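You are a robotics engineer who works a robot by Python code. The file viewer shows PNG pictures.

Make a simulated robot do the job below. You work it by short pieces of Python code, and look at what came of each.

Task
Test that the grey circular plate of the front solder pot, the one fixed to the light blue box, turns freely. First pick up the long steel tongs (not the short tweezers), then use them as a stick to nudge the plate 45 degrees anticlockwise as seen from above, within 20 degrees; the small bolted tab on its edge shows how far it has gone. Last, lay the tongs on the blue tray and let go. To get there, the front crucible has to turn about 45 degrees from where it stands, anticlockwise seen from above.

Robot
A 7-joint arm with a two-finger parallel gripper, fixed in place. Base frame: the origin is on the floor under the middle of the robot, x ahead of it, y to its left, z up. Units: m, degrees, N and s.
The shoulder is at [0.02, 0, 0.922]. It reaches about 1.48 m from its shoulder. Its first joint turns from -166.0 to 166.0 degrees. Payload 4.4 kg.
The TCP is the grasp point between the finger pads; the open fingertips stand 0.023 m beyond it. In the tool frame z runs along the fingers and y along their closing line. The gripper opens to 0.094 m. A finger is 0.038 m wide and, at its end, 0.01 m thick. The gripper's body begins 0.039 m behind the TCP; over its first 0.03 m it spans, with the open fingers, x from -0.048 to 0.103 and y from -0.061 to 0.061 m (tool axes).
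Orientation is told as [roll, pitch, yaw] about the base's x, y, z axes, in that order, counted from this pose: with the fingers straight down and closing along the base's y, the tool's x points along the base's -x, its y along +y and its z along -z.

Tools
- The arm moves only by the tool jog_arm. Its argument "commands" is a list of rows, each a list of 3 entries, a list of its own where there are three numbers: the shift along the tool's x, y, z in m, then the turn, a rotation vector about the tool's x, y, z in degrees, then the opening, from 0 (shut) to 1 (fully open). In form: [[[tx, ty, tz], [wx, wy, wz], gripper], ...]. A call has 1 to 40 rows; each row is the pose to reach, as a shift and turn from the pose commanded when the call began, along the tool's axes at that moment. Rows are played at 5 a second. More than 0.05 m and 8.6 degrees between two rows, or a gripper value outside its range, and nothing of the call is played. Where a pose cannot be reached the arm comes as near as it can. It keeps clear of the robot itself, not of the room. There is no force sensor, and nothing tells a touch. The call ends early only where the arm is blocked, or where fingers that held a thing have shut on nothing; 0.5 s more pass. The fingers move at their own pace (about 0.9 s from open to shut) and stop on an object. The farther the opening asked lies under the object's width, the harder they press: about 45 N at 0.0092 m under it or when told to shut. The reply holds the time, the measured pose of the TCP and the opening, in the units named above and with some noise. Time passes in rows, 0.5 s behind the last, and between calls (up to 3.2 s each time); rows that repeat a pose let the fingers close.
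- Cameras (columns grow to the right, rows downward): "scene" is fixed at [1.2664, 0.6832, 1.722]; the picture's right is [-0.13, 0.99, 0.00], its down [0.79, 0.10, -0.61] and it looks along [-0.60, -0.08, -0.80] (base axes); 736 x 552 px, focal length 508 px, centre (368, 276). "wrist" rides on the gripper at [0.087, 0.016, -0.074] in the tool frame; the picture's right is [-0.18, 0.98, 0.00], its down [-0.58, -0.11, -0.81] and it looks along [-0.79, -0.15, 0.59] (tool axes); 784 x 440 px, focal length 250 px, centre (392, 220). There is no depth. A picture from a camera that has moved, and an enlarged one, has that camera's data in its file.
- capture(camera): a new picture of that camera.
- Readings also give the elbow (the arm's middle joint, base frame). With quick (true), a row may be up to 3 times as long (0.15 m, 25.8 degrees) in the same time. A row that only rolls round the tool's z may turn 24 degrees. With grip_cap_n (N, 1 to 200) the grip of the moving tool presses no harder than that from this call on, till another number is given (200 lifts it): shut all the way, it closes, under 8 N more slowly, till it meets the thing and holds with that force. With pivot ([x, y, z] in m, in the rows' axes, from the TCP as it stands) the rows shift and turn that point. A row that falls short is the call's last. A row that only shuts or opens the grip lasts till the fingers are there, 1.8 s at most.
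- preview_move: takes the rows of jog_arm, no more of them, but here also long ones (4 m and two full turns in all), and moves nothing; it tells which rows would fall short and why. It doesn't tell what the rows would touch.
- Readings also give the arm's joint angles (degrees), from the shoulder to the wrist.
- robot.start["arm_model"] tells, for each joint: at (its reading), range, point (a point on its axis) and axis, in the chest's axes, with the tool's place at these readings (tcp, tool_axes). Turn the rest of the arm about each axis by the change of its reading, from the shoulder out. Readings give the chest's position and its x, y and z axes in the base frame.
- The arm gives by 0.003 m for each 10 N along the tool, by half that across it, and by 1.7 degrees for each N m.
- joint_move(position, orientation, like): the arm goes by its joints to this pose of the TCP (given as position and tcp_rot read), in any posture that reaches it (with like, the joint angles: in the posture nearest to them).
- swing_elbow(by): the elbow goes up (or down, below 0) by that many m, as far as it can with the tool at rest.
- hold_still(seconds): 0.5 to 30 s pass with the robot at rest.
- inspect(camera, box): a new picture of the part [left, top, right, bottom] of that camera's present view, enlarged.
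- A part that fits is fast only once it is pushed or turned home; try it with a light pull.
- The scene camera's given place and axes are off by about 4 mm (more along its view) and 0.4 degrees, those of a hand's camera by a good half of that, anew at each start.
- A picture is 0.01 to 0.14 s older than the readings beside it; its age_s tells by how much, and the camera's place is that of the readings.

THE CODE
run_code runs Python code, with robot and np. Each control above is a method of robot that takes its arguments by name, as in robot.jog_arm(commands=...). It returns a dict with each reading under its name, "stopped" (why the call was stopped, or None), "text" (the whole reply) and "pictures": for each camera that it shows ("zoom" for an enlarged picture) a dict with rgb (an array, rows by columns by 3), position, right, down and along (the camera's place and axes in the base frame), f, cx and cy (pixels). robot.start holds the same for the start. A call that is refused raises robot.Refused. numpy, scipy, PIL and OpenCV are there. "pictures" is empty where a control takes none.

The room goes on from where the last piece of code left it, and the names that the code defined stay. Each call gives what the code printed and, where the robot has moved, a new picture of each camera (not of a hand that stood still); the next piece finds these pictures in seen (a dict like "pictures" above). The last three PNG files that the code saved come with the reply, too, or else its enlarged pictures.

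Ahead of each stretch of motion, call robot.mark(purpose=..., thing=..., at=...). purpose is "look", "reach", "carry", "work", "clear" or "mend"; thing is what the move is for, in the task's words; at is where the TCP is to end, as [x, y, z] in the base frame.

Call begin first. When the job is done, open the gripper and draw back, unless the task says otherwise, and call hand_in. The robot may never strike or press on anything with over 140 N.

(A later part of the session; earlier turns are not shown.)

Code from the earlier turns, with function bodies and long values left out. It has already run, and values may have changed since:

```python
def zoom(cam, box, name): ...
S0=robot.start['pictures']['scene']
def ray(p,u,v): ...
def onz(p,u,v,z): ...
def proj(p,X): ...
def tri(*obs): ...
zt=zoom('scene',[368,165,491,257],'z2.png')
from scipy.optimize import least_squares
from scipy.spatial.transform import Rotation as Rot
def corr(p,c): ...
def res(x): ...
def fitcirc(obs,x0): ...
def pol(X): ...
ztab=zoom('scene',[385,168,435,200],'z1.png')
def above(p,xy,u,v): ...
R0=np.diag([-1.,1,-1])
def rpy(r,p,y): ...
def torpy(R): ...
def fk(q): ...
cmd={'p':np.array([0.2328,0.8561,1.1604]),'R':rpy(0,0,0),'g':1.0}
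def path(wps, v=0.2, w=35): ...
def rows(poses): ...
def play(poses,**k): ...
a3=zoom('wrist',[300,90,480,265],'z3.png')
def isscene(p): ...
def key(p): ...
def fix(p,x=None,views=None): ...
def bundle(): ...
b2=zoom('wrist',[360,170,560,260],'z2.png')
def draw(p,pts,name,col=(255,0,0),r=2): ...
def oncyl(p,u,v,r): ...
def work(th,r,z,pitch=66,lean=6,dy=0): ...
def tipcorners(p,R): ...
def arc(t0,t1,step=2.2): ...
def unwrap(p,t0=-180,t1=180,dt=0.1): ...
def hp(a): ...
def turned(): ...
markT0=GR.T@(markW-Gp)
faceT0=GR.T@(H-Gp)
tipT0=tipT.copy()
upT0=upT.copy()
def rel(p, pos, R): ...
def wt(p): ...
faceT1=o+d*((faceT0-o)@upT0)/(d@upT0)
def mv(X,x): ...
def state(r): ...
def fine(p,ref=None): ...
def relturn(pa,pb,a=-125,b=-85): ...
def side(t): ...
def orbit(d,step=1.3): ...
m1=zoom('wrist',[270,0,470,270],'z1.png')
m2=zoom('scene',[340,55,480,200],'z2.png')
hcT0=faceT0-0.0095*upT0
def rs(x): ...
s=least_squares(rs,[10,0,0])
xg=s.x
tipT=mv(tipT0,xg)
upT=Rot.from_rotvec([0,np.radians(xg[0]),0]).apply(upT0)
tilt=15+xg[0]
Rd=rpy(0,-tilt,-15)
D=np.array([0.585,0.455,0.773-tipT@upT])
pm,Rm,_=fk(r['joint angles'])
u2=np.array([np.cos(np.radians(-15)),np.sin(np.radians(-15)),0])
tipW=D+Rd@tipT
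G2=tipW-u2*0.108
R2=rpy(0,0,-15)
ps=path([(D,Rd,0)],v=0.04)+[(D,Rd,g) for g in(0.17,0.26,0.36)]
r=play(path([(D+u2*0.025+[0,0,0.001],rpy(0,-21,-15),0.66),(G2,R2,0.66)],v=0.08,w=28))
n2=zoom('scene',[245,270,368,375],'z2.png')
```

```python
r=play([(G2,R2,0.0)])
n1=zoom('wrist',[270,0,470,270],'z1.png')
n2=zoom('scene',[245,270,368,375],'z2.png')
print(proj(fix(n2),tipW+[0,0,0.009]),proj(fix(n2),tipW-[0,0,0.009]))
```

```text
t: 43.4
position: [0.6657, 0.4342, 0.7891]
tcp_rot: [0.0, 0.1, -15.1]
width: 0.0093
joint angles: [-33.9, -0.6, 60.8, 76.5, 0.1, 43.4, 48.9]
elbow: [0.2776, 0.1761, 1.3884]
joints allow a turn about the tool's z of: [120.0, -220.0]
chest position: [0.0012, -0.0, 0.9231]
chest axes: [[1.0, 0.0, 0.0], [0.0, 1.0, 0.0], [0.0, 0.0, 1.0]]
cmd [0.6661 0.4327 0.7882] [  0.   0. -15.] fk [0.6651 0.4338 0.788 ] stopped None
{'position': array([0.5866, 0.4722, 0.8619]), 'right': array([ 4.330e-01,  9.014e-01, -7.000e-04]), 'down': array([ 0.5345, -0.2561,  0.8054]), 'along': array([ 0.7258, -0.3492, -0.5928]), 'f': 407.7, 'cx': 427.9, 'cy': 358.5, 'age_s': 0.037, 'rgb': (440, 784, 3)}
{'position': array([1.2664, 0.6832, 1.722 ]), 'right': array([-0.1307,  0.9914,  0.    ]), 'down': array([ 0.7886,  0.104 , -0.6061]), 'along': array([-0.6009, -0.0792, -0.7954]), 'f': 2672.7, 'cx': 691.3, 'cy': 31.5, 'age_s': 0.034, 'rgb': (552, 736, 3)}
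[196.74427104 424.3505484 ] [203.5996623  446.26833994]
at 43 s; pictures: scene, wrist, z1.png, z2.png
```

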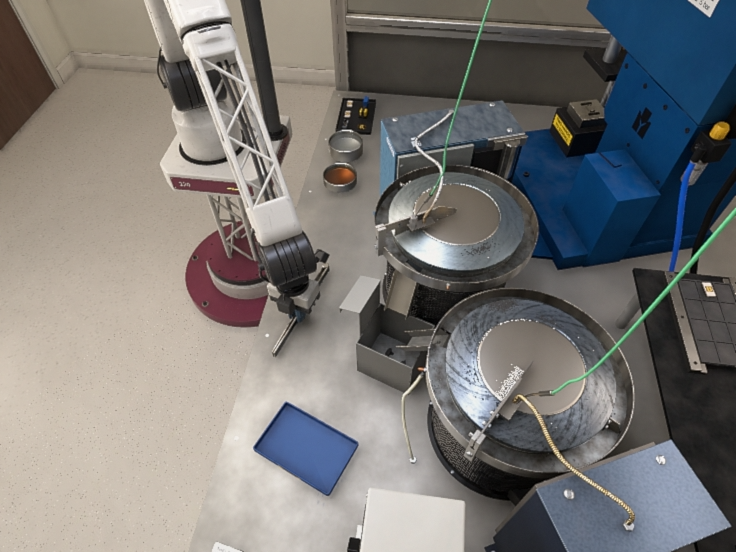

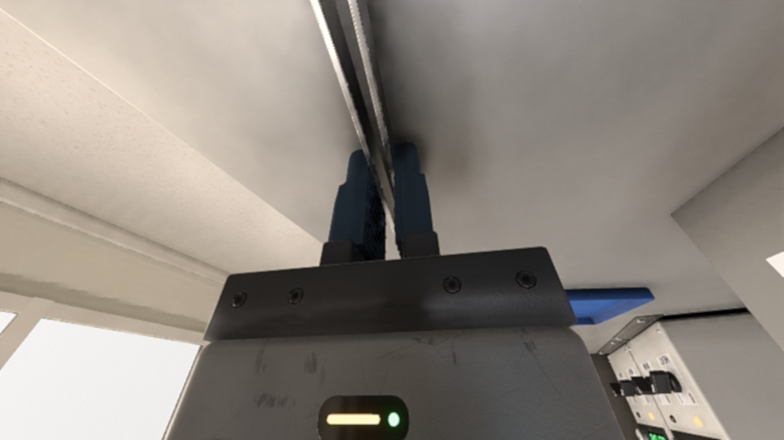

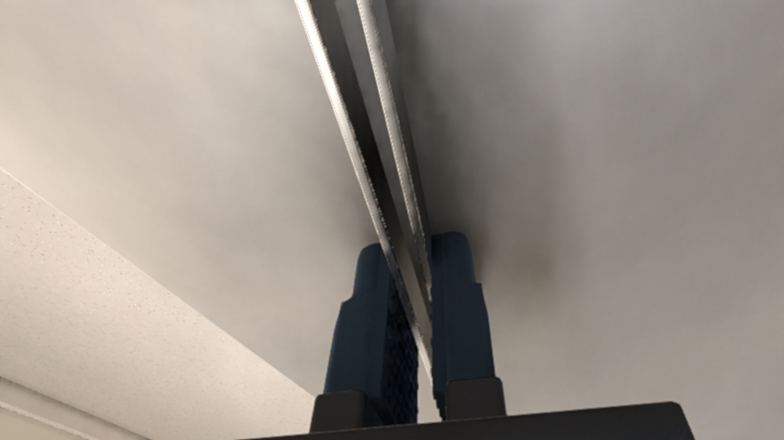

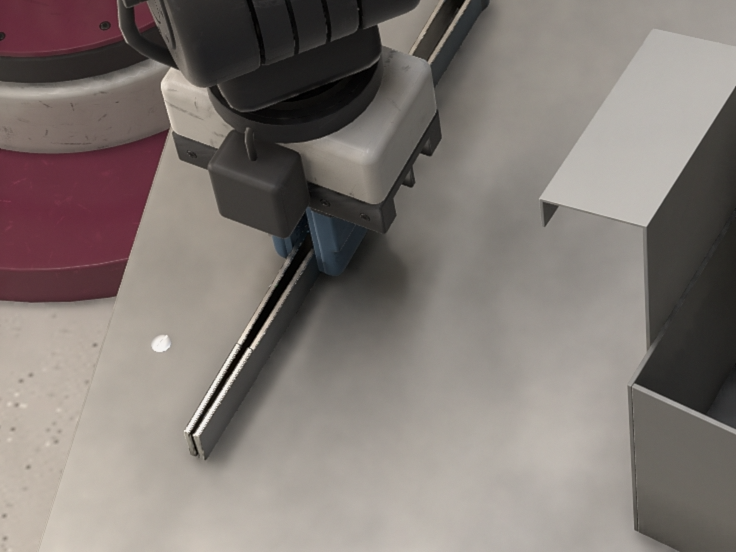

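```python
WG2=n1
top=onz(fix(n2),192,433,0.782);top[2]=0.773;Gp2=np.array([0.6657,0.4337,0.7885])
tipT=R2.T@(top-Gp2);upT=np.array([0,0,-1.]);print(tipT);tipT[1]=0
hov=work(-133.5,0.147,1.03,pitch=88,lean=2,dy=-20)
ps1=path([([0.652,0.438,0.89],rpy(0,4,-17),0),([0.57,0.485,1.06],rpy(0,38,-35),0),([0.495,0.565,1.14],Rot.from_euler('ZXY',[-53,1,72],degrees=True).as_matrix()@R0,0),hov],v=0.18,w=30)
for p,R,g in ps1: print(p.round(3),pol(p+R@tipT),(p-R[:,2]*0.177).round(3))
fut=[work(-132.5,0.147,0.988,90,2,-30),work(-131,0.147,0.988,90,3,-48),work(-130,0.147,0.988,90,3,-65)]+[work(t,0.147,0.988,90,3,-68) for t in(-125,-115,-105,-95,-85)]
print(len(ps1),robot.preview_move(commands=rows(ps1+fut))['text'])
```

```text
[-0.11275313 -0.00062591  0.0155    ]
[0.665 0.433 0.8  ] (0.4112, -57.3, array([0.7737, 0.4037, 0.7843])) [0.666 0.433 0.977]
[0.662 0.434 0.824] (0.4095, -57.6, array([0.7709, 0.404 , 0.8072])) [0.665 0.433 1.001]
[0.658 0.436 0.86 ] (0.4061, -58.2, array([0.7656, 0.4046, 0.8401])) [0.664 0.434 1.037]
[0.651 0.438 0.894] (0.4011, -59.1, array([0.7575, 0.4056, 0.8696])) [0.664 0.434 1.07 ]
[0.642 0.443 0.925] (0.3936, -60.5, array([0.7455, 0.4072, 0.8947])) [0.664 0.434 1.101]
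[0.63  0.449 0.955] (0.3838, -62.3, array([0.7299, 0.4099, 0.9158])) [0.665 0.434 1.128]
[0.617 0.456 0.982] (0.3718, -64.6, array([0.711 , 0.4138, 0.9335])) [0.665 0.432 1.151]
[0.603 0.464 1.008] (0.3581, -67.3, array([0.6897, 0.4194, 0.9487])) [0.665 0.43  1.17 ]
[0.589 0.472 1.031] (0.3429, -70.4, array([0.6667, 0.4267, 0.9621])) [0.664 0.427 1.185]
[0.575 0.482 1.053] (0.3271, -73.7, array([0.6433, 0.4358, 0.9742])) [0.661 0.424 1.196]
[0.562 0.491 1.072] (0.3109, -77.1, array([0.6207, 0.4466, 0.9855])) [0.656 0.421 1.204]
[0.55  0.501 1.09 ] (0.2946, -80.6, array([0.5995, 0.459 , 0.9961])) [0.65  0.418 1.209]
[0.538 0.511 1.105] (0.2777, -84.2, array([0.5794, 0.4734, 1.0056])) [0.643 0.417 1.212]
[0.527 0.523 1.118] (0.26, -88.1, array([0.5602, 0.4899, 1.0138])) [0.633 0.417 1.212]
[0.516 0.536 1.128] (0.2411, -92.3, array([0.5416, 0.5088, 1.0205])) [0.622 0.419 1.208]
[0.505 0.551 1.136] (0.2211, -97.3, array([0.5234, 0.5304, 1.0254])) [0.608 0.424 1.202]
[0.493 0.568 1.141] (0.2001, -103.4, array([0.5052, 0.5551, 1.0284])) [0.592 0.432 1.193]
[0.48  0.588 1.143] (0.1791, -111.2, array([0.4868, 0.5826, 1.0296])) [0.574 0.443 1.18 ]
[0.466 0.609 1.144] (0.1605, -121.2, array([0.4684, 0.6123, 1.0298])) [0.553 0.456 1.165]
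[0.457 0.624 1.143] (0.1508, -129.1, array([0.4563, 0.6328, 1.0299])) [0.538 0.467 1.155]
[0.452 0.631 1.143] (0.147, -133.5, array([0.4503, 0.6431, 1.03  ])) [0.531 0.473 1.149]
21 every row is in reach
at 43 s; pictures: scene, wrist
```

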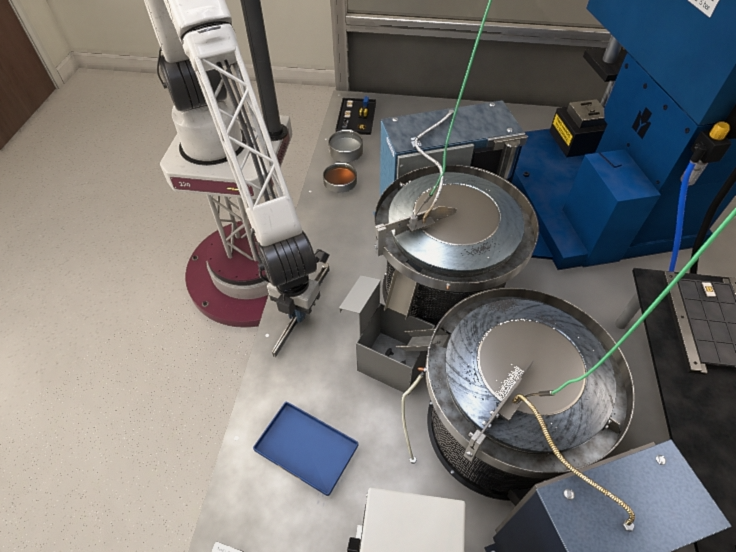

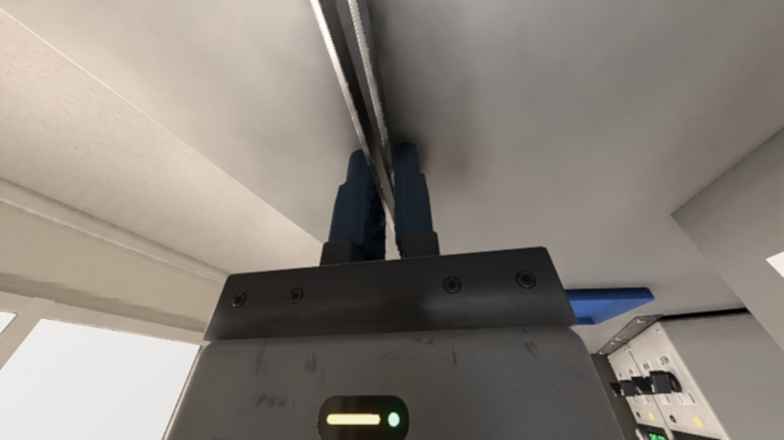

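```python
robot.mark(purpose='carry',thing='long steel tongs, to the tab of the front solder pot plate',at=hov[0].round(3).tolist())
r=play(ps1)
h1=zoom('scene',[380,145,445,200],'z1.png')
pm,Rm,_=fk(r['joint angles']);print(pol(pm+Rm@tipT))
draw(h1,tipcorners(pm,Rm),'z1.png',r=3)
h2=zoom('wrist',[270,0,470,270],'z2.png')
```

```text
t: 48.1
position: [0.4526, 0.63, 1.1444]
tcp_rot: [46.8, 86.9, -16.7]
width: 0.0093
joint angles: [-42.8, -14.9, 54.1, 87.1, 98.2, 75.5, 50.7]
elbow: [0.1427, 0.1142, 1.4785]
joints allow a turn about the tool's z of: [120.0, -230.0]
chest position: [0.0012, -0.0, 0.9231]
chest axes: [[1.0, 0.0, 0.0], [0.0, 1.0, 0.0], [0.0, 0.0, 1.0]]
cmd [0.4519 0.631  1.1432] [ 45.   87.2 -18.5] fk [0.4526 0.6318 1.1431] stopped None
{'position': array([1.2664, 0.6832, 1.722 ]), 'right': array([-0.1307,  0.9914,  0.    ]), 'down': array([ 0.7886,  0.104 , -0.6061]), 'along': array([-0.6009, -0.0792, -0.7954]), 'f': 5102.4, 'cx': -78.6, 'cy': 1314.8, 'age_s': 0.025, 'rgb': (552, 736, 3)}
(0.1455, -133.4, array([0.4515, 0.6439, 1.03  ]))
{'position': array([0.4964, 0.5732, 1.2337]), 'right': array([ 0.8894,  0.4341, -0.1432]), 'down': array([ 0.291 , -0.7793, -0.555 ]), 'along': array([-0.3525,  0.4519, -0.8194]), 'f': 407.7, 'cx': 427.9, 'cy': 358.5, 'age_s': 0.028, 'rgb': (440, 784, 3)}
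at 48 s; pictures: scene, wrist, z1.png, z2.png
```

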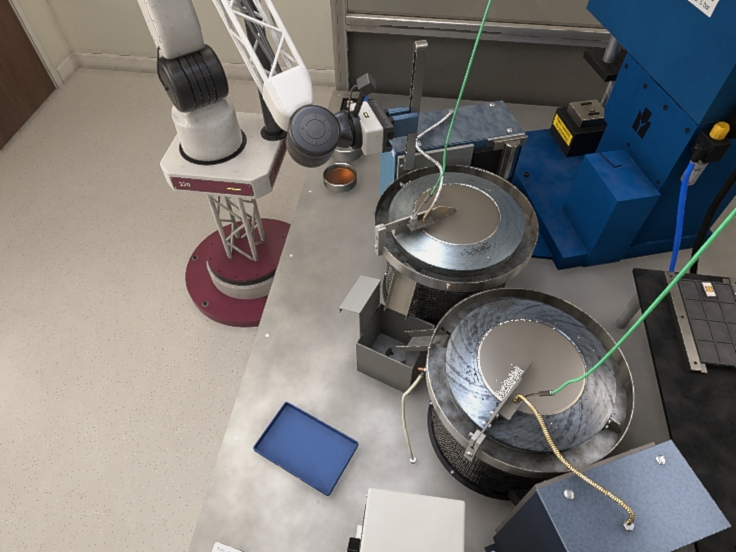

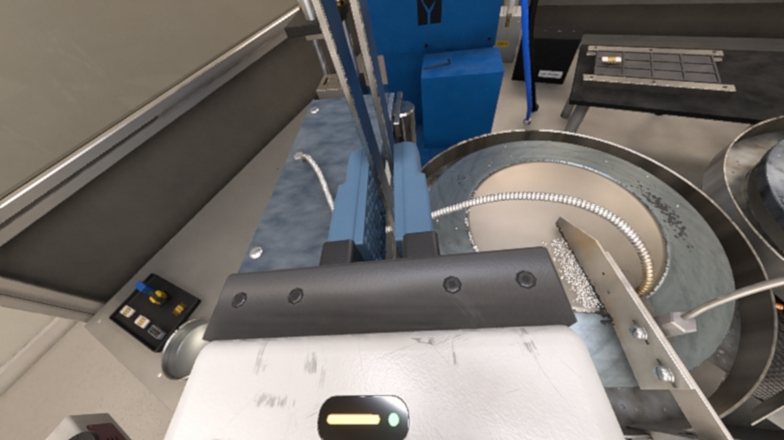

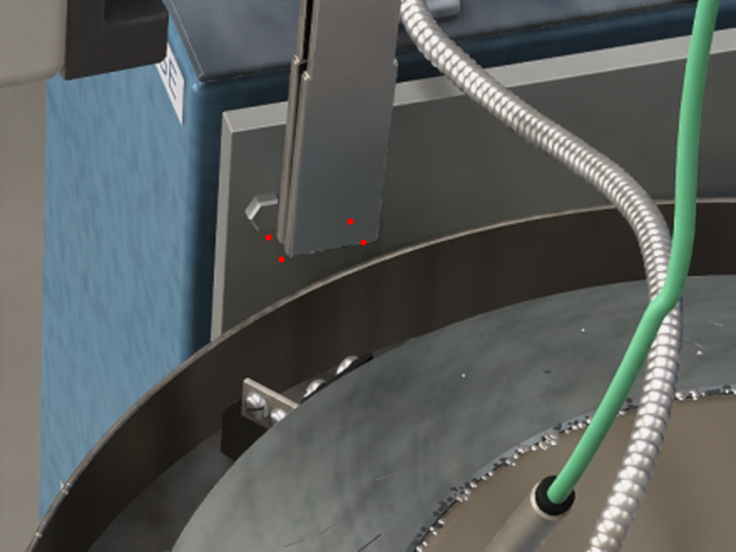

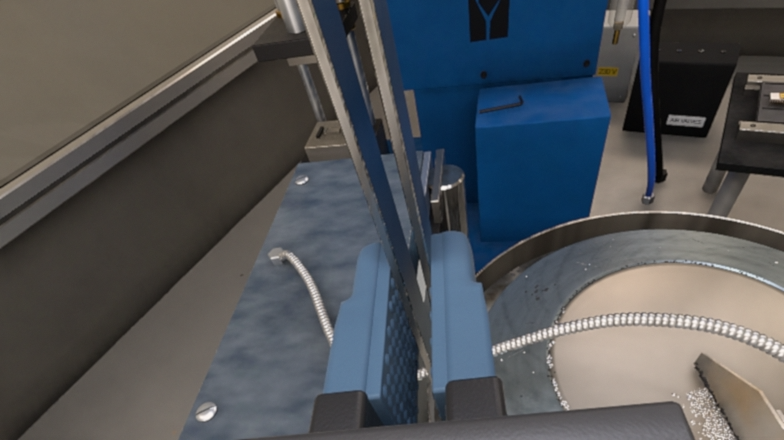

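```python
off=np.array([-0.0003,-0.0022,0])
def wk(t,z=0.987,pitch=90,lean=3,dy=-66,r_=0.147):
    p,R,g=work(t,r_,z,pitch,lean,dy);return p+off,R,g
robot.mark(purpose='reach',thing='bolted tab of the grey circular plate, with the tip of the tongs',at=wk(-131.5)[0].round(3).tolist())
ps=[wk(t,z,p,l,d) for t,z,p,l,d in[(-133.5,1.026,88.2,2,-21),(-133.4,1.018,88.6,2,-23),(-133.3,1.009,89,2,-25),(-133.2,1.001,89.5,2,-28),(-133,0.994,90,2.2,-32),(-132.8,0.989,90,2.4,-37),(-132.6,0.987,90,2.6,-43),(-132.3,0.987,90,2.8,-50),(-132,0.987,90,3,-57),(-131.7,0.987,90,3,-63),(-131.5,0.987,90,3,-66)]]
r=play(ps);state(r)
err=np.degrees(Rot.from_matrix(cmd['R'].T@fk(r['joint angles'])[1]).as_rotvec());dz=fk(r['joint angles'])[0][2]-cmd['p'][2]
if np.abs(err).max()<0.6 and dz<0.002 and r['stopped'] is None:
    robot.mark(purpose='work',thing='grey circular plate of the front solder pot, nudged anticlockwise with the tongs',at=wk(-86)[0].round(3).tolist())
    r=play([wk(t,dy=-66-0.3*(t+131.5)) for t in(-131,-130.1,-129,-127.8,-126.6,-125.4,-124.2,-123,-122,-121.5)]);state(r)
k2=zoom('scene',[370,160,435,210],'z1.png')
k4=zoom('scene',[340,90,450,180],'z2.png')
```

```text
t: 50.7
position: [0.4439, 0.6247, 1.1011]
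tcp_rot: [89.9, 87.0, -17.6]
width: 0.0093
joint angles: [-50.9, -28.3, 64.4, 94.0, 148.4, 44.6, 20.6]
elbow: [0.0683, 0.06, 1.4669]
joints allow a turn about the tool's z of: [150.0, -200.0]
chest position: [0.0012, -0.0, 0.9231]
chest axes: [[1.0, 0.0, 0.0], [0.0, 1.0, 0.0], [0.0, 0.0, 1.0]]
cmd [0.4435 0.6244 1.0996] [ 90.   87.  -17.5] fk [0.4435 0.6246 1.0992] stopped None
rot err tool [-0.01 -0.06 -0.02] tip (0.1487, -131.0, array([0.4538, 0.6375, 0.9866])) turned [(np.float64(3.4), 0.97), (np.float64(3.6), 0.84)]
t: 53.1
position: [0.4645, 0.6101, 1.1003]
tcp_rot: [107.9, 88.2, 7.2]
width: 0.0094
joint angles: [-46.5, -25.6, 62.3, 94.1, 135.5, 51.0, 30.5]
elbow: [0.0828, 0.0712, 1.4692]
joints allow a turn about the tool's z of: [150.0, -210.0]
chest position: [0.0012, -0.0, 0.9231]
chest axes: [[1.0, 0.0, 0.0], [0.0, 1.0, 0.0], [0.0, 0.0, 1.0]]
cmd [0.4658 0.608  1.0996] [ 90.   87.  -10.5] fk [0.4648 0.609  1.0994] stopped None
rot err tool [-0.01  0.49  1.46] tip (0.1489, -122.8, array([0.4708, 0.6246, 0.9868])) turned [(np.float64(9.7), 0.91), (np.float64(10.2), 0.71)]
{'position': array([1.2664, 0.6832, 1.722 ]), 'right': array([-0.1307,  0.9914,  0.    ]), 'down': array([ 0.7886,  0.104 , -0.6061]), 'along': array([-0.6009, -0.0792, -0.7954]), 'f': 5612.6, 'cx': -12.9, 'cy': 1280.6, 'age_s': 0.032, 'rgb': (552, 736, 3)}
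{'position': array([1.2664, 0.6832, 1.722 ]), 'right': array([-0.1307,  0.9914,  0.    ]), 'down': array([ 0.7886,  0.104 , -0.6061]), 'along': array([-0.6009, -0.0792, -0.7954]), 'f': 3118.1, 'cx': 202.4, 'cy': 1140.8, 'age_s': 0.032, 'rgb': (552, 736, 3)}
at 53 s; pictures: scene, wrist, z1.png, z2.png
```

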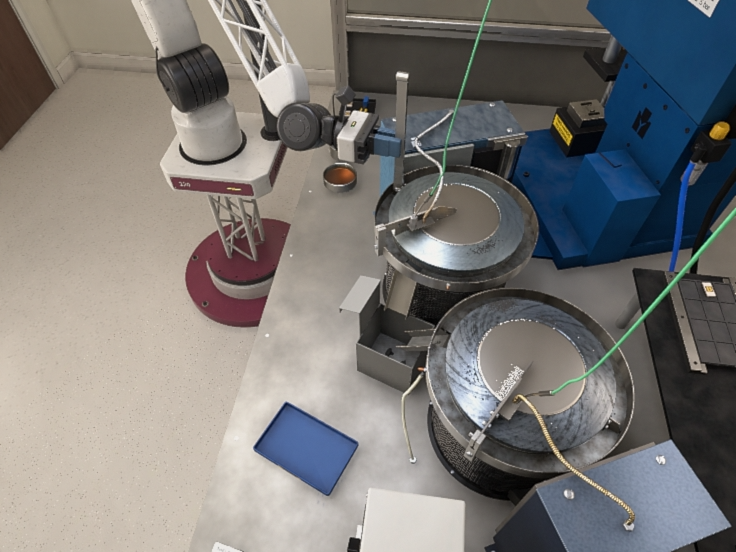

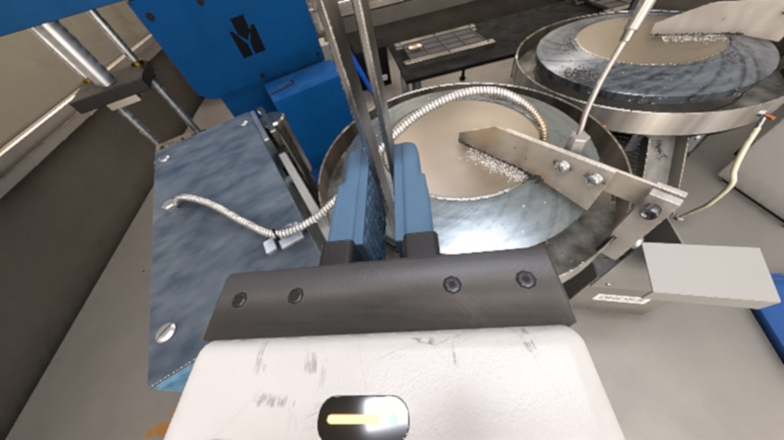

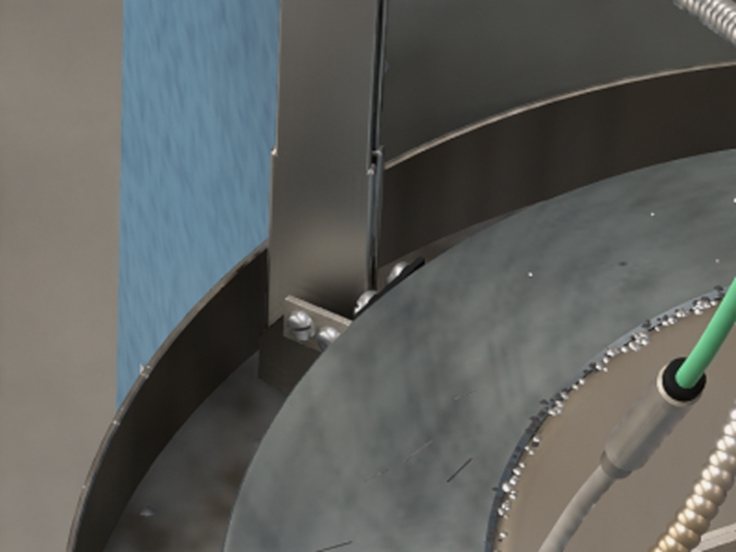

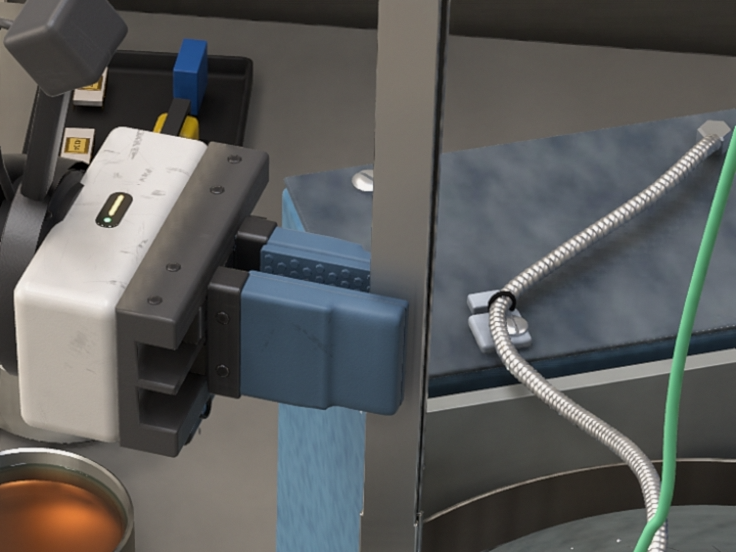

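```python
post=tri((fix(zt),76,366),(fix(seen['wrist']),667,193));print('post top',post)
assert post[0][2]<1.05
def push(t0,t1,step=1.5):
    n=int(np.ceil(abs(t1-t0)/step))+2
    st=np.minimum(np.minimum(np.arange(1,n+1)/3,np.arange(n,0,-1)/3),1);s=np.cumsum(st)/st.sum()
    return [wk(t,dy=max(-74,-66-0.3*(t+131.5))) for t in t0+(t1-t0)*s]
r=play(push(-121.5,-101));state(r)
k2=zoom('scene',[360,170,425,220],'z1.png')
k4=zoom('scene',[325,110,435,200],'z2.png')
```

```text
post top (array([0.6353, 0.6097, 1.0481]), [0.0015, 0.0015])
t: 56.6
position: [0.5159, 0.588, 1.1007]
tcp_rot: [102.7, 88.5, 18.1]
width: 0.0094
joint angles: [-38.8, -18.1, 58.7, 90.1, 113.7, 65.5, 42.4]
elbow: [0.1376, 0.0965, 1.4679]
joints allow a turn about the tool's z of: [140.0, -220.0]
chest position: [0.0012, -0.0, 0.9231]
chest axes: [[1.0, 0.0, 0.0001], [0.0, 1.0, 0.0], [-0.0001, 0.0, 1.0]]
cmd [0.5186 0.5872 1.0996] [90. 87.  5.] fk [0.5159 0.588  1.0995] stopped None
rot err tool [0.22 0.41 1.44] tip (0.1491, -103.2, array([0.5175, 0.6045, 0.9869])) turned [(np.float64(29.0), 0.41), (np.float64(30.6), 0.47)]
{'position': array([1.2664, 0.6832, 1.722 ]), 'right': array([-0.1307,  0.9914,  0.    ]), 'down': array([ 0.7886,  0.104 , -0.6061]), 'along': array([-0.6009, -0.0792, -0.7954]), 'f': 5612.6, 'cx': 97.5, 'cy': 1170.2, 'age_s': 0.042, 'rgb': (552, 736, 3)}
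{'position': array([1.2664, 0.6832, 1.722 ]), 'right': array([-0.1307,  0.9914,  0.    ]), 'down': array([ 0.7886,  0.104 , -0.6061]), 'along': array([-0.6009, -0.0792, -0.7954]), 'f': 3118.1, 'cx': 294.4, 'cy': 1018.1, 'age_s': 0.042, 'rgb': (552, 736, 3)}
at 57 s; pictures: scene, wrist, z1.png, z2.png
```

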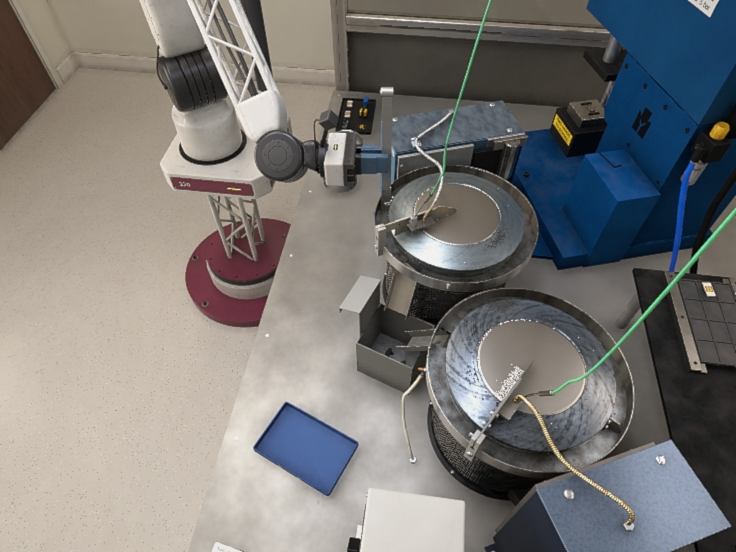

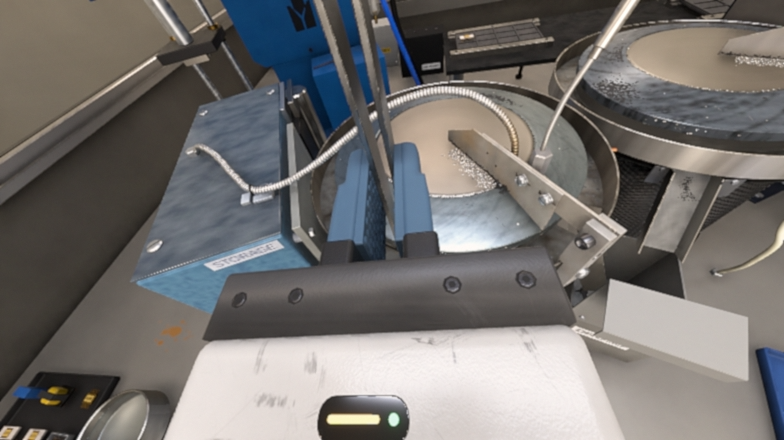

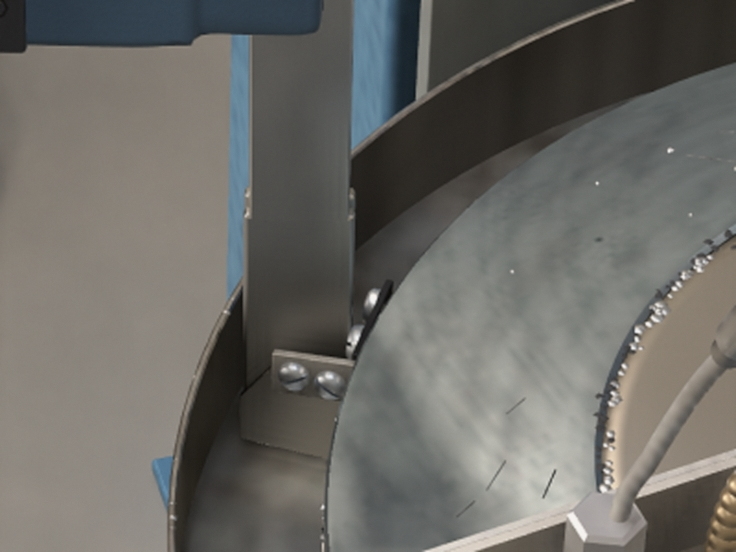

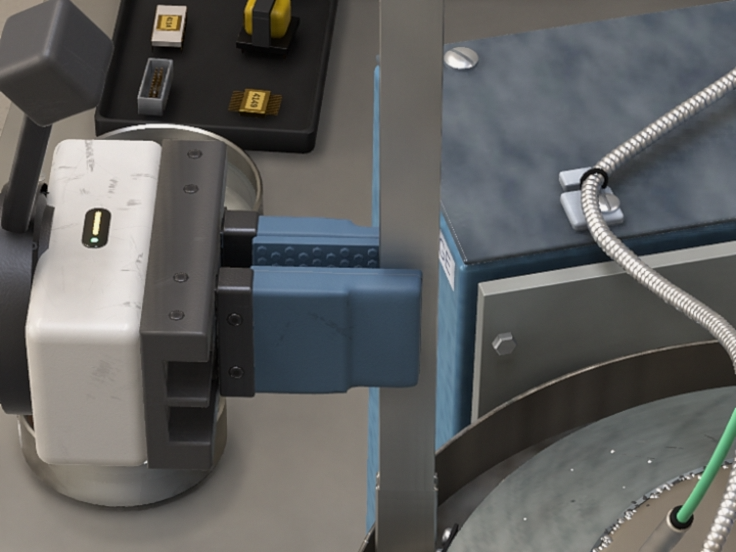

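```python
print('tab start',pol(onz(fix(ztab),270,230,1.003)),'now',pol(onz(fix(k2),273,350,1.003)))
r=play(push(-101,-86));state(r)
k2=zoom('scene',[355,190,420,240],'z1.png')
zr=zoom('scene',[240,390,380,505],'z2.png')
wr=zoom('wrist',[480,200,784,440],'z3.png')
```

```text
tab start (0.1455, -129.7, array([0.4585, 0.6378, 1.003 ])) now (0.1473, -100.3, array([0.5251, 0.6048, 1.003 ]))
t: 59.3
position: [0.5596, 0.585, 1.1002]
tcp_rot: [92.5, 88.5, 22.7]
width: 0.0094
joint angles: [-34.9, -10.1, 56.0, 83.3, 99.5, 78.7, 48.5]
elbow: [0.2021, 0.123, 1.4552]
joints allow a turn about the tool's z of: [130.0, -230.0]
chest position: [0.0012, -0.0, 0.9231]
chest axes: [[1.0, 0.0, 0.0], [0.0, 1.0, 0.0], [0.0, 0.0, 1.0]]
cmd [0.5612 0.5843 1.0996] [90. 87. 20.] fk [0.5593 0.5849 1.0987] stopped None
rot err tool [0.17 0.1  1.66] tip (0.1492, -88.1, array([0.5563, 0.6006, 0.986 ])) turned [(np.float64(49.7), 0.09), (np.float64(21.2), 0.14)]
{'position': array([1.2664, 0.6832, 1.722 ]), 'right': array([-0.1307,  0.9914,  0.    ]), 'down': array([ 0.7886,  0.104 , -0.6061]), 'along': array([-0.6009, -0.0792, -0.7954]), 'f': 5612.6, 'cx': 152.7, 'cy': 949.4, 'age_s': 0.037, 'rgb': (552, 736, 3)}
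{'position': array([1.2664, 0.6832, 1.722 ]), 'right': array([-0.1307,  0.9914,  0.    ]), 'down': array([ 0.7886,  0.104 , -0.6061]), 'along': array([-0.6009, -0.0792, -0.7954]), 'f': 2440.3, 'cx': 646.4, 'cy': -547.2, 'age_s': 0.037, 'rgb': (552, 736, 3)}
{'position': array([0.5979, 0.5203, 1.1862]), 'right': array([ 0.9265,  0.3405, -0.1601]), 'down': array([ 0.1901, -0.7906, -0.5821]), 'along': array([-0.3248,  0.509 , -0.7971]), 'f': 458.7, 'cx': 65.3, 'cy': 36.7, 'age_s': 0.04, 'rgb': (440, 784, 3)}
at 59 s; pictures: scene, wrist, z1.png, z2.png, z3.png
```

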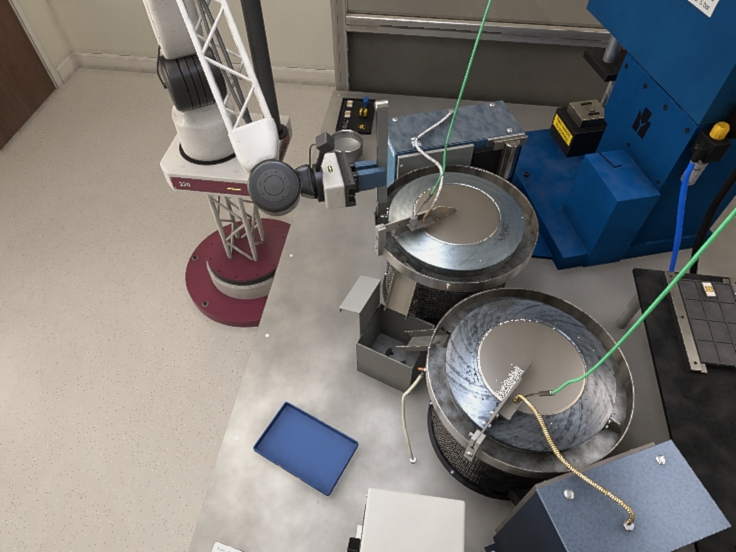

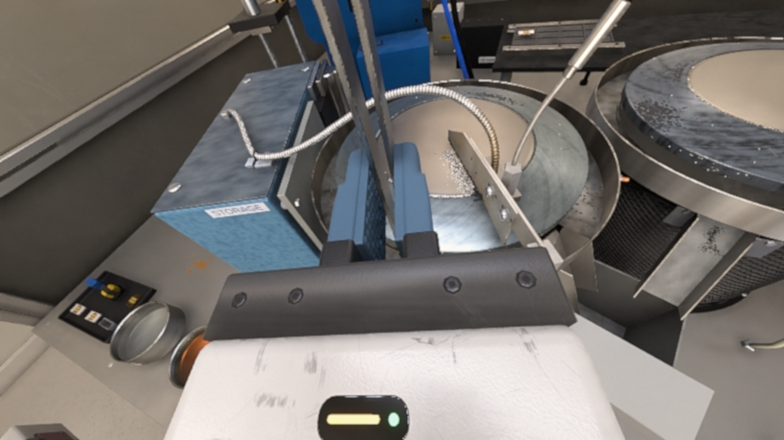

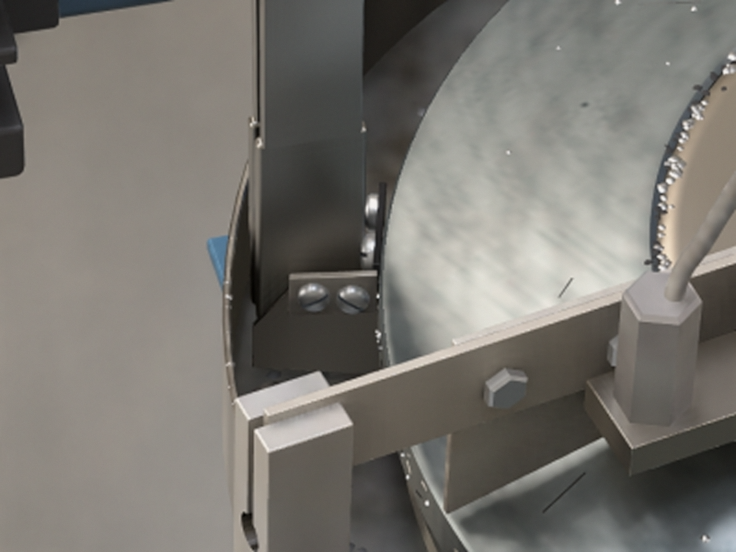

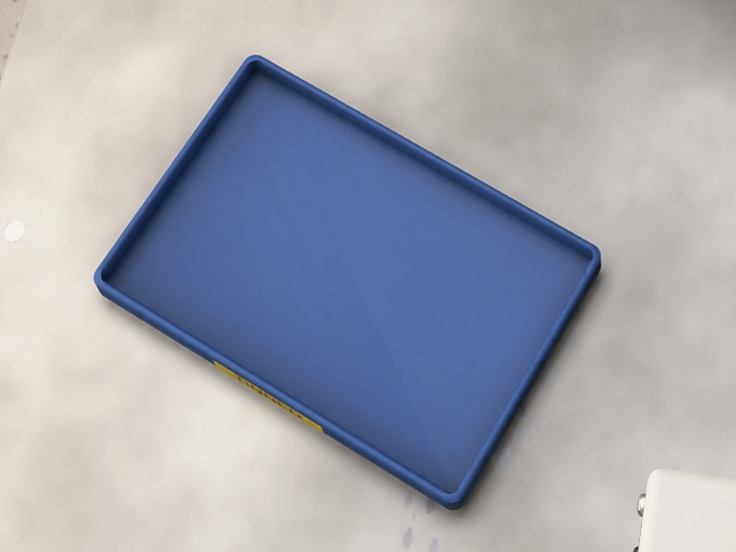

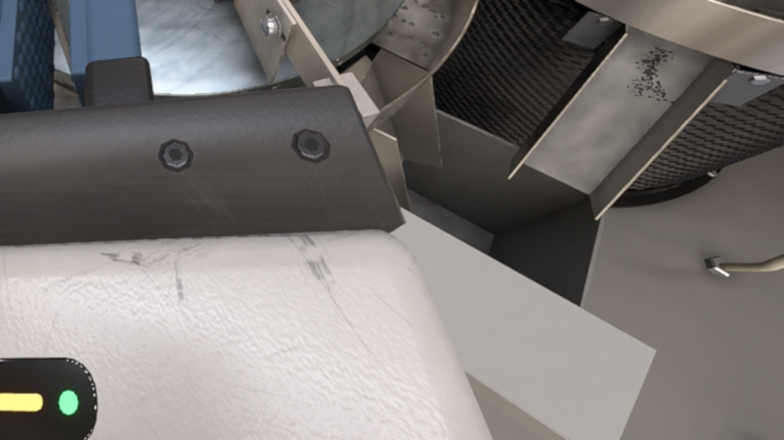

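```python
print('tab start',pol(onz(fix(ztab),270,230,1.003)),'now',pol(onz(fix(k2),290,273,1.003)))
print(tri((fix(zr),601,253),(fix(b2),738,190)),tri((fix(zr),95,279),(fix(b2),264,301)),tri((fix(zr),95,279),(fix(a3),413,360)))
print('bottom corner',onz(fix(b2),731,163,0.7633),above(fix(b2),onz(fix(b2),731,163,0.7633)[:2],738,189))
zrim=0.777
tc=np.array([onz(fix(zr),*q,zrim) for q in[(253,55),(602,255),(455,505),(94,278)]]);print(tc.round(4),[np.linalg.norm(tc[i]-tc[i-1]).round(4) for i in range(4)])
TC=tc.mean(0);ut=(tc[0]+tc[3]-tc[1]-tc[2]);ut/=np.linalg.norm(ut);ht=np.degrees(np.arctan2(ut[1],ut[0]));print(TC,ht)
for z in(0.85,0.9,0.95):print('white box corner',onz(fix(S0),368,489,z))
Rp=rpy(0,0,ht);Pp=TC+ut*0.022;Pp[2]=zrim+0.0095+0.0155
a=wk(-90.5,0.995,dy=-74)
ps=[wk(-87.5,dy=-74),wk(-89.5,0.988,dy=-74),a]
save=dict(cmd);cmd.update(p=a[0],R=a[1])
ps+=path([(a[0]+[0,0,0.028],a[1],0),([0.575,0.545,1.155],Rot.from_euler('ZXY',[-77,2,82],degrees=True).as_matrix()@R0,0),([0.72,0.47,1.10],rpy(0,48,-90),0),([0.895,0.475,0.94],rpy(0,10,-107),0),(Pp+[0,0,0.03],Rp,0)],v=0.2,w=32)[1:]
cmd.update(save)
for p,R,g in ps: print(p.round(3),pol(p+R@tipT),(p+R@[0.148,0,0.0155]).round(3))
print(len(ps),robot.preview_move(commands=rows(ps))['text'])
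```

```text
tab start (0.1455, -129.7, array([0.4585, 0.6378, 1.003 ])) now (0.1478, -85.8, array([0.5623, 0.6023, 1.003 ]))
(array([0.9373, 0.6088, 0.7755]), [0.0007, 0.0007]) (array([0.9735, 0.4153, 0.7756]), [0.0003, 0.0003]) (array([0.9745, 0.4163, 0.7787]), [0.0002, 0.0002])
bottom corner [0.94044365 0.60911663 0.7633    ] [0.94049597 0.6088614  0.77404615]
[[0.8755 0.4554 0.777 ]
 [0.9384 0.6101 0.777 ]
 [1.0372 0.5702 0.777 ]
 [0.9737 0.4155 0.777 ]] [np.float64(0.106), np.float64(0.167), np.float64(0.1066), np.float64(0.1672)]
[0.95620336 0.5127887  0.777     ] -112.21415974648187
white box corner [1.03648326 0.6416667  0.85      ]
white box corner [1.04957308 0.64385809 0.9       ]
white box corner [1.06266291 0.64604949 0.95      ]
[0.557 0.584 1.1  ] (0.1492, -87.7, array([0.5576, 0.6006, 0.987 ])) [0.545 0.596 1.247]
[0.551 0.584 1.101] (0.1492, -89.6, array([0.5525, 0.6005, 0.988 ])) [0.539 0.597 1.248]
[0.548 0.584 1.108] (0.1492, -90.6, array([0.5499, 0.6005, 0.995 ])) [0.537 0.597 1.255]
[0.551 0.58  1.143] (0.1551, -89.5, array([0.553 , 0.5946, 1.0299])) [0.539 0.595 1.29 ]
[0.572 0.549 1.155] (0.1998, -83.0, array([0.5757, 0.5514, 1.0408])) [0.559 0.581 1.299]
[0.597 0.519 1.156] (0.2469, -78.2, array([0.6018, 0.508 , 1.0429])) [0.583 0.569 1.296]
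[0.621 0.499 1.152] (0.2847, -74.8, array([0.6263, 0.475 , 1.0413])) [0.608 0.563 1.286]
[0.644 0.485 1.144] (0.315, -71.8, array([0.6498, 0.4504, 1.0361])) [0.633 0.562 1.271]
[0.668 0.477 1.133] (0.3398, -69.1, array([0.6727, 0.4322, 1.0281])) [0.66  0.566 1.252]
[0.692 0.472 1.118] (0.3612, -66.5, array([0.6953, 0.4184, 1.0179])) [0.688 0.572 1.228]
[0.718 0.47  1.101] (0.3812, -64.1, array([0.7182, 0.4069, 1.0067])) [0.718 0.58  1.202]
[0.745 0.469 1.083] (0.4012, -61.7, array([0.7414, 0.3963, 0.9953])) [0.75  0.588 1.172]
[0.772 0.468 1.063] (0.4208, -59.6, array([0.7647, 0.3869, 0.9837])) [0.784 0.595 1.139]
[0.8   0.467 1.042] (0.4394, -57.5, array([0.7875, 0.3791, 0.9714])) [0.819 0.602 1.104]
[0.827 0.468 1.019] (0.4562, -55.6, array([0.8095, 0.3735, 0.9577])) [0.853 0.607 1.066]
[0.853 0.469 0.993] (0.4707, -53.7, array([0.8302, 0.3704, 0.9419])) [0.886 0.611 1.026]
[0.877 0.472 0.965] (0.4826, -51.9, array([0.8491, 0.3699, 0.9234])) [0.916 0.614 0.985]
[0.898 0.476 0.935] (0.4915, -50.2, array([0.8659, 0.3719, 0.9012])) [0.943 0.618 0.944]
[0.917 0.481 0.902] (0.4978, -48.6, array([0.8804, 0.376 , 0.8752])) [0.965 0.621 0.901]
[0.933 0.486 0.867] (0.5022, -47.1, array([0.8932, 0.3816, 0.8465])) [0.985 0.625 0.859]
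[0.943 0.49  0.844] (0.5047, -46.1, array([0.9013, 0.3858, 0.8266])) [0.998 0.628 0.831]
[0.948 0.492 0.832] (0.5059, -45.6, array([0.9053, 0.388 , 0.8165])) [1.004 0.629 0.816]
22 every row is in reach
at 59 s; pictures: scene, wrist
```

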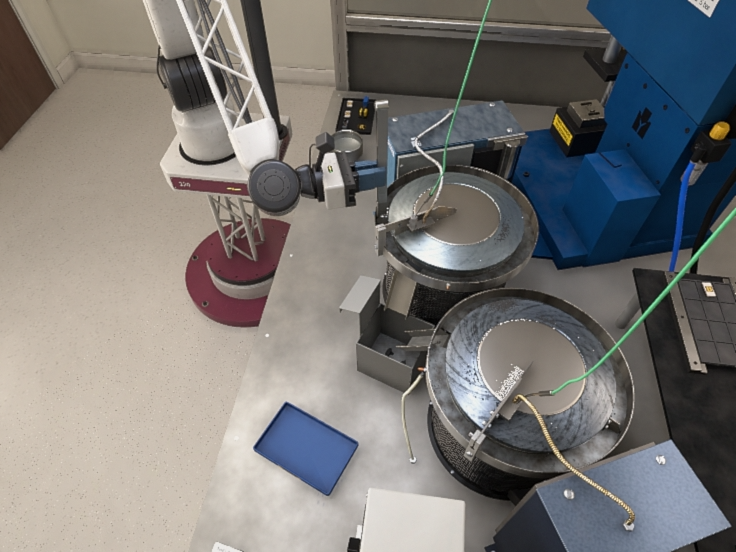

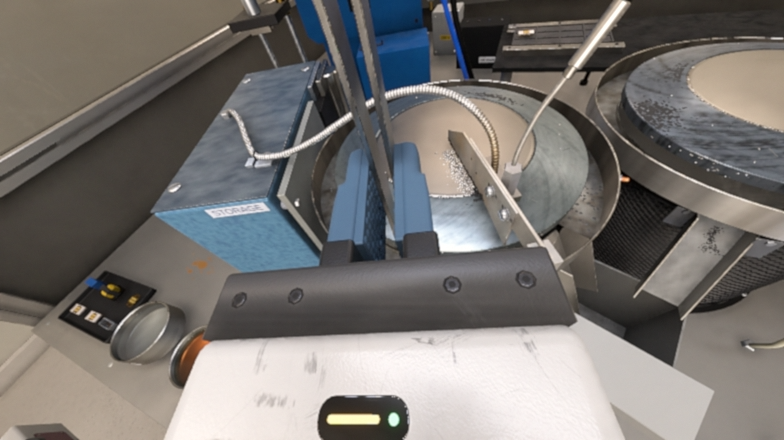

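```python
zrim=0.7757;Pp=TC+ut*0.022+[-0.001,0,0];Pp[2]=zrim+0.0095+0.0155
a=wk(-90.7,1.008,dy=-74)
ps=[wk(-87.5,dy=-74),wk(-89.5,0.989,dy=-74),wk(-90.5,0.996,dy=-74),a]
save=dict(cmd);cmd.update(p=a[0],R=a[1])
ps+=path([(a[0]+[0.003,-0.005,0.022],a[1],0),([0.575,0.542,1.157],Rot.from_euler('ZXY',[-77,2,82],degrees=True).as_matrix()@R0,0),([0.72,0.47,1.10],rpy(0,48,-90),0),([0.895,0.475,0.94],rpy(0,10,-107),0),(Pp+[0,0,0.025],Rp,0)],v=0.18,w=30)
cmd.update(save)
robot.mark(purpose='carry',thing='long steel tongs, to the blue tray',at=Pp.round(3).tolist())
r=play(ps)
q1=zoom('scene',[190,360,420,520],'z1.png')
q2=zoom('wrist',[270,0,470,270],'z2.png')
pm,Rm,_=fk(r['joint angles']);print(proj(fix(q1),np.array(tipcorners(pm,Rm))))
```

```text
t: 64.8
position: [0.9467, 0.4934, 0.8264]
tcp_rot: [-0.1, 0.0, -112.0]
width: 0.0093
joint angles: [-27.9, 32.5, 31.1, 60.5, 0.1, 56.0, 140.0]
elbow: [0.4664, 0.2331, 1.3141]
joints allow a turn about the tool's z of: [30.0, -310.0]
chest position: [0.0012, -0.0, 0.9231]
chest axes: [[1.0, 0.0001, 0.0], [-0.0001, 1.0, 0.0], [0.0, 0.0, 1.0]]
cmd [0.9469 0.4924 0.8257] [   0.     0.  -112.2] fk [0.9478 0.4916 0.8273] stopped None
{'position': array([1.2664, 0.6832, 1.722 ]), 'right': array([-0.1307,  0.9914,  0.    ]), 'down': array([ 0.7886,  0.104 , -0.6061]), 'along': array([-0.6009, -0.0792, -0.7954]), 'f': 1626.9, 'cx': 569.6, 'cy': -248.8, 'age_s': 0.026, 'rgb': (552, 736, 3)}
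{'position': array([0.9966, 0.5664, 0.9001]), 'right': array([ 0.8408, -0.5413, -0.0018]), 'down': array([-0.3183, -0.4971,  0.8072]), 'along': array([-0.4379, -0.6781, -0.5903]), 'f': 407.7, 'cx': 427.9, 'cy': 358.5, 'age_s': 0.029, 'rgb': (440, 784, 3)}
[[182.46683987 161.77855863]
 [174.72287558 171.97284622]
 [176.44682484 149.33560391]
 [168.56283342 159.63173859]]
at 65 s; pictures: scene, wrist, z1.png, z2.png
```

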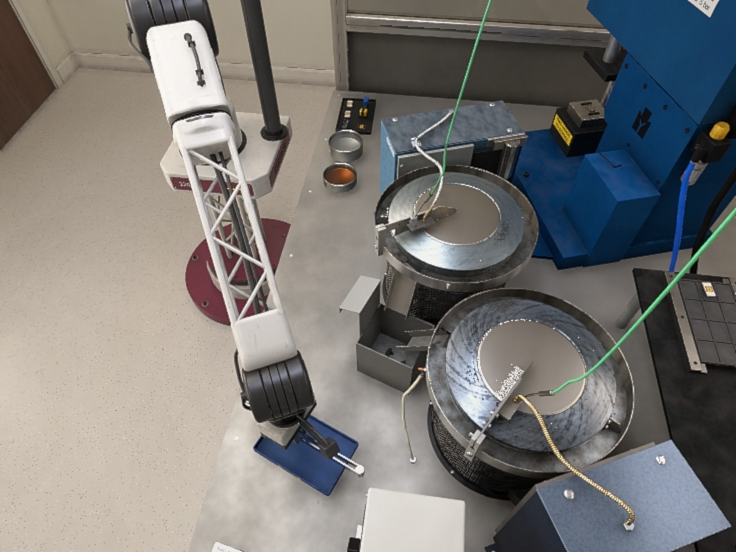

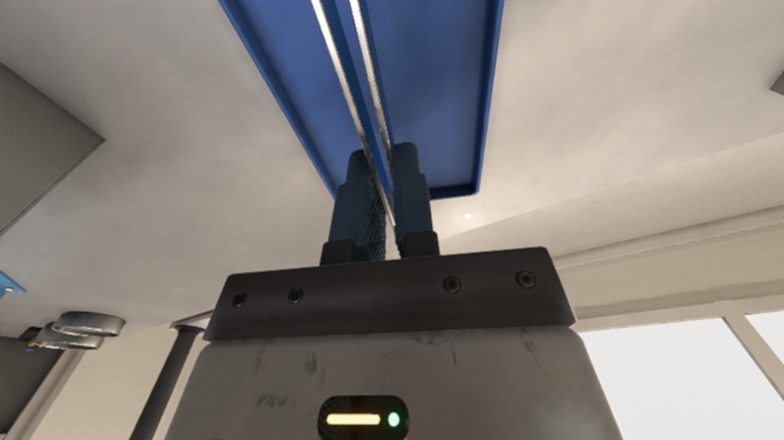

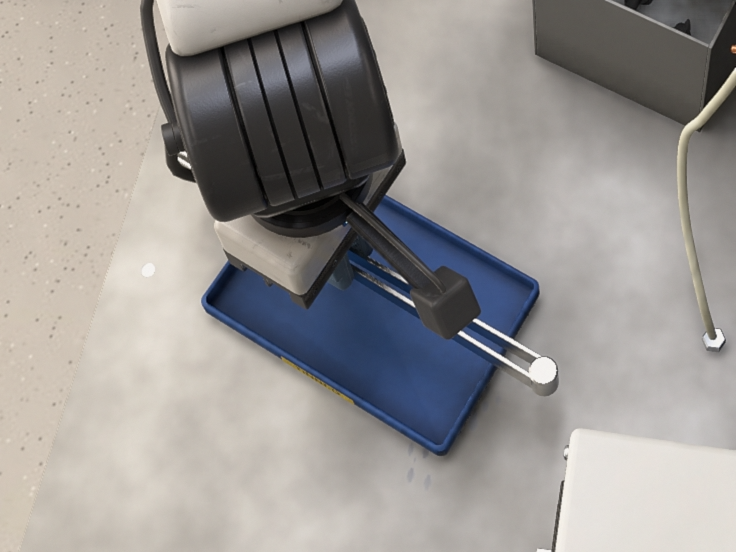

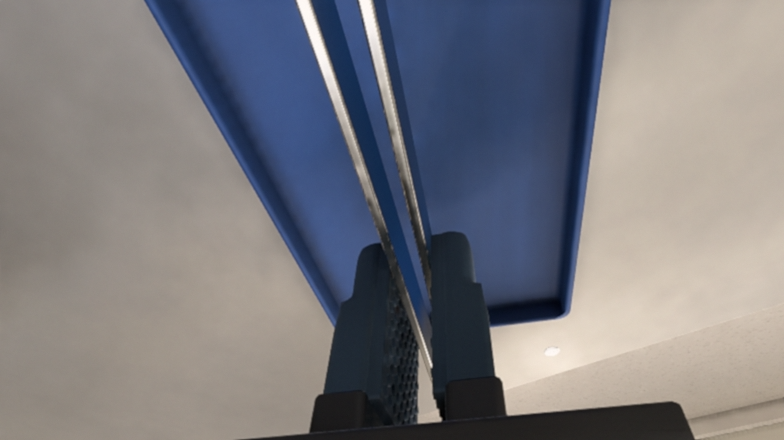

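```python
Pd=Pp-[0,0,0.001]
r=play(path([(Pd,Rp,0)],v=0.035))
assert r['stopped'] is None
end=Pd+[-0.10,-0.09,0.17]
robot.mark(purpose='clear',thing='long steel tongs on the blue tray',at=end.round(3).tolist())
ps=[(Pd,Rp,g) for g in(0.15,0.24,0.34,0.44,0.55,0.68)]
r=play(ps)
assert r['width']>0.055
r=play(path([(Pd+[-0.002,-0.002,0.045],Rp,0.8),(Pd+[-0.025,-0.022,0.105],Rp,0.95),(end,Rp,1.0)],v=0.17))
f1=zoom('scene',[220,370,400,510],'z1.png')
f2=zoom('scene',[365,155,550,300],'z2.png')
f3=zoom('scene',[355,190,420,240],'z3.png')
```

```text
t: 66.3
position: [0.9481, 0.4929, 0.8022]
tcp_rot: [-0.1, -0.4, -112.1]
width: 0.0093
joint angles: [-28.0, 33.6, 31.6, 60.3, -0.2, 54.9, 140.3]
elbow: [0.4731, 0.2407, 1.3]
joints allow a turn about the tool's z of: [30.0, -310.0]
chest position: [0.0012, -0.0, 0.9231]
chest axes: [[1.0, 0.0, 0.0], [0.0, 1.0, 0.0], [0.0, 0.0, 1.0]]
cmd [0.9469 0.4924 0.7997] [   0.     0.  -112.2] fk [0.947  0.4924 0.8014] stopped None
t: 74.3
position: [0.9465, 0.492, 0.8009]
tcp_rot: [-0.1, 0.1, -112.2]
width: 0.064
joint angles: [-27.9, 33.5, 31.7, 60.4, 0.2, 54.3, 140.0]
elbow: [0.4736, 0.2393, 1.3]
joints allow a turn about the tool's z of: [30.0, -310.0]
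chest position: [0.0012, -0.0, 0.9231]
chest axes: [[1.0, 0.0, 0.0], [0.0, 1.0, 0.0], [0.0, 0.0, 1.0]]
cmd [0.9469 0.4924 0.7997] [   0.     0.  -112.2] fk [0.9478 0.4919 0.8008] stopped None
t: 76.5
position: [0.8465, 0.4034, 0.9707]
tcp_rot: [0.1, 0.3, -112.2]
width: 0.0928
joint angles: [-26.0, 14.5, 32.8, 75.2, 0.0, 57.2, 138.2]
elbow: [0.3503, 0.1602, 1.4408]
joints allow a turn about the tool's z of: [30.0, -310.0]
chest position: [0.0012, -0.0, 0.9231]
chest axes: [[1.0, 0.0, 0.0], [0.0, 1.0, 0.0], [0.0, 0.0, 1.0]]
cmd [0.8469 0.4024 0.9697] [   0.     0.  -112.2] fk [0.8466 0.4032 0.9716] stopped None
{'position': array([1.2664, 0.6832, 1.722 ]), 'right': array([-0.1307,  0.9914,  0.    ]), 'down': array([ 0.7886,  0.104 , -0.6061]), 'along': array([-0.6009, -0.0792, -0.7954]), 'f': 2004.5, 'cx': 596.7, 'cy': -370.6, 'age_s': 0.037, 'rgb': (552, 736, 3)}
{'position': array([1.2664, 0.6832, 1.722 ]), 'right': array([-0.1307,  0.9914,  0.    ]), 'down': array([ 0.7886,  0.104 , -0.6061]), 'along': array([-0.6009, -0.0792, -0.7954]), 'f': 1935.4, 'cx': 27.3, 'cy': 460.6, 'age_s': 0.037, 'rgb': (552, 736, 3)}
{'position': array([1.2664, 0.6832, 1.722 ]), 'right': array([-0.1307,  0.9914,  0.    ]), 'down': array([ 0.7886,  0.104 , -0.6061]), 'along': array([-0.6009, -0.0792, -0.7954]), 'f': 5612.6, 'cx': 152.7, 'cy': 949.4, 'age_s': 0.037, 'rgb': (552, 736, 3)}
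at 77 s; pictures: scene, wrist, z1.png, z2.png, z3.png
```

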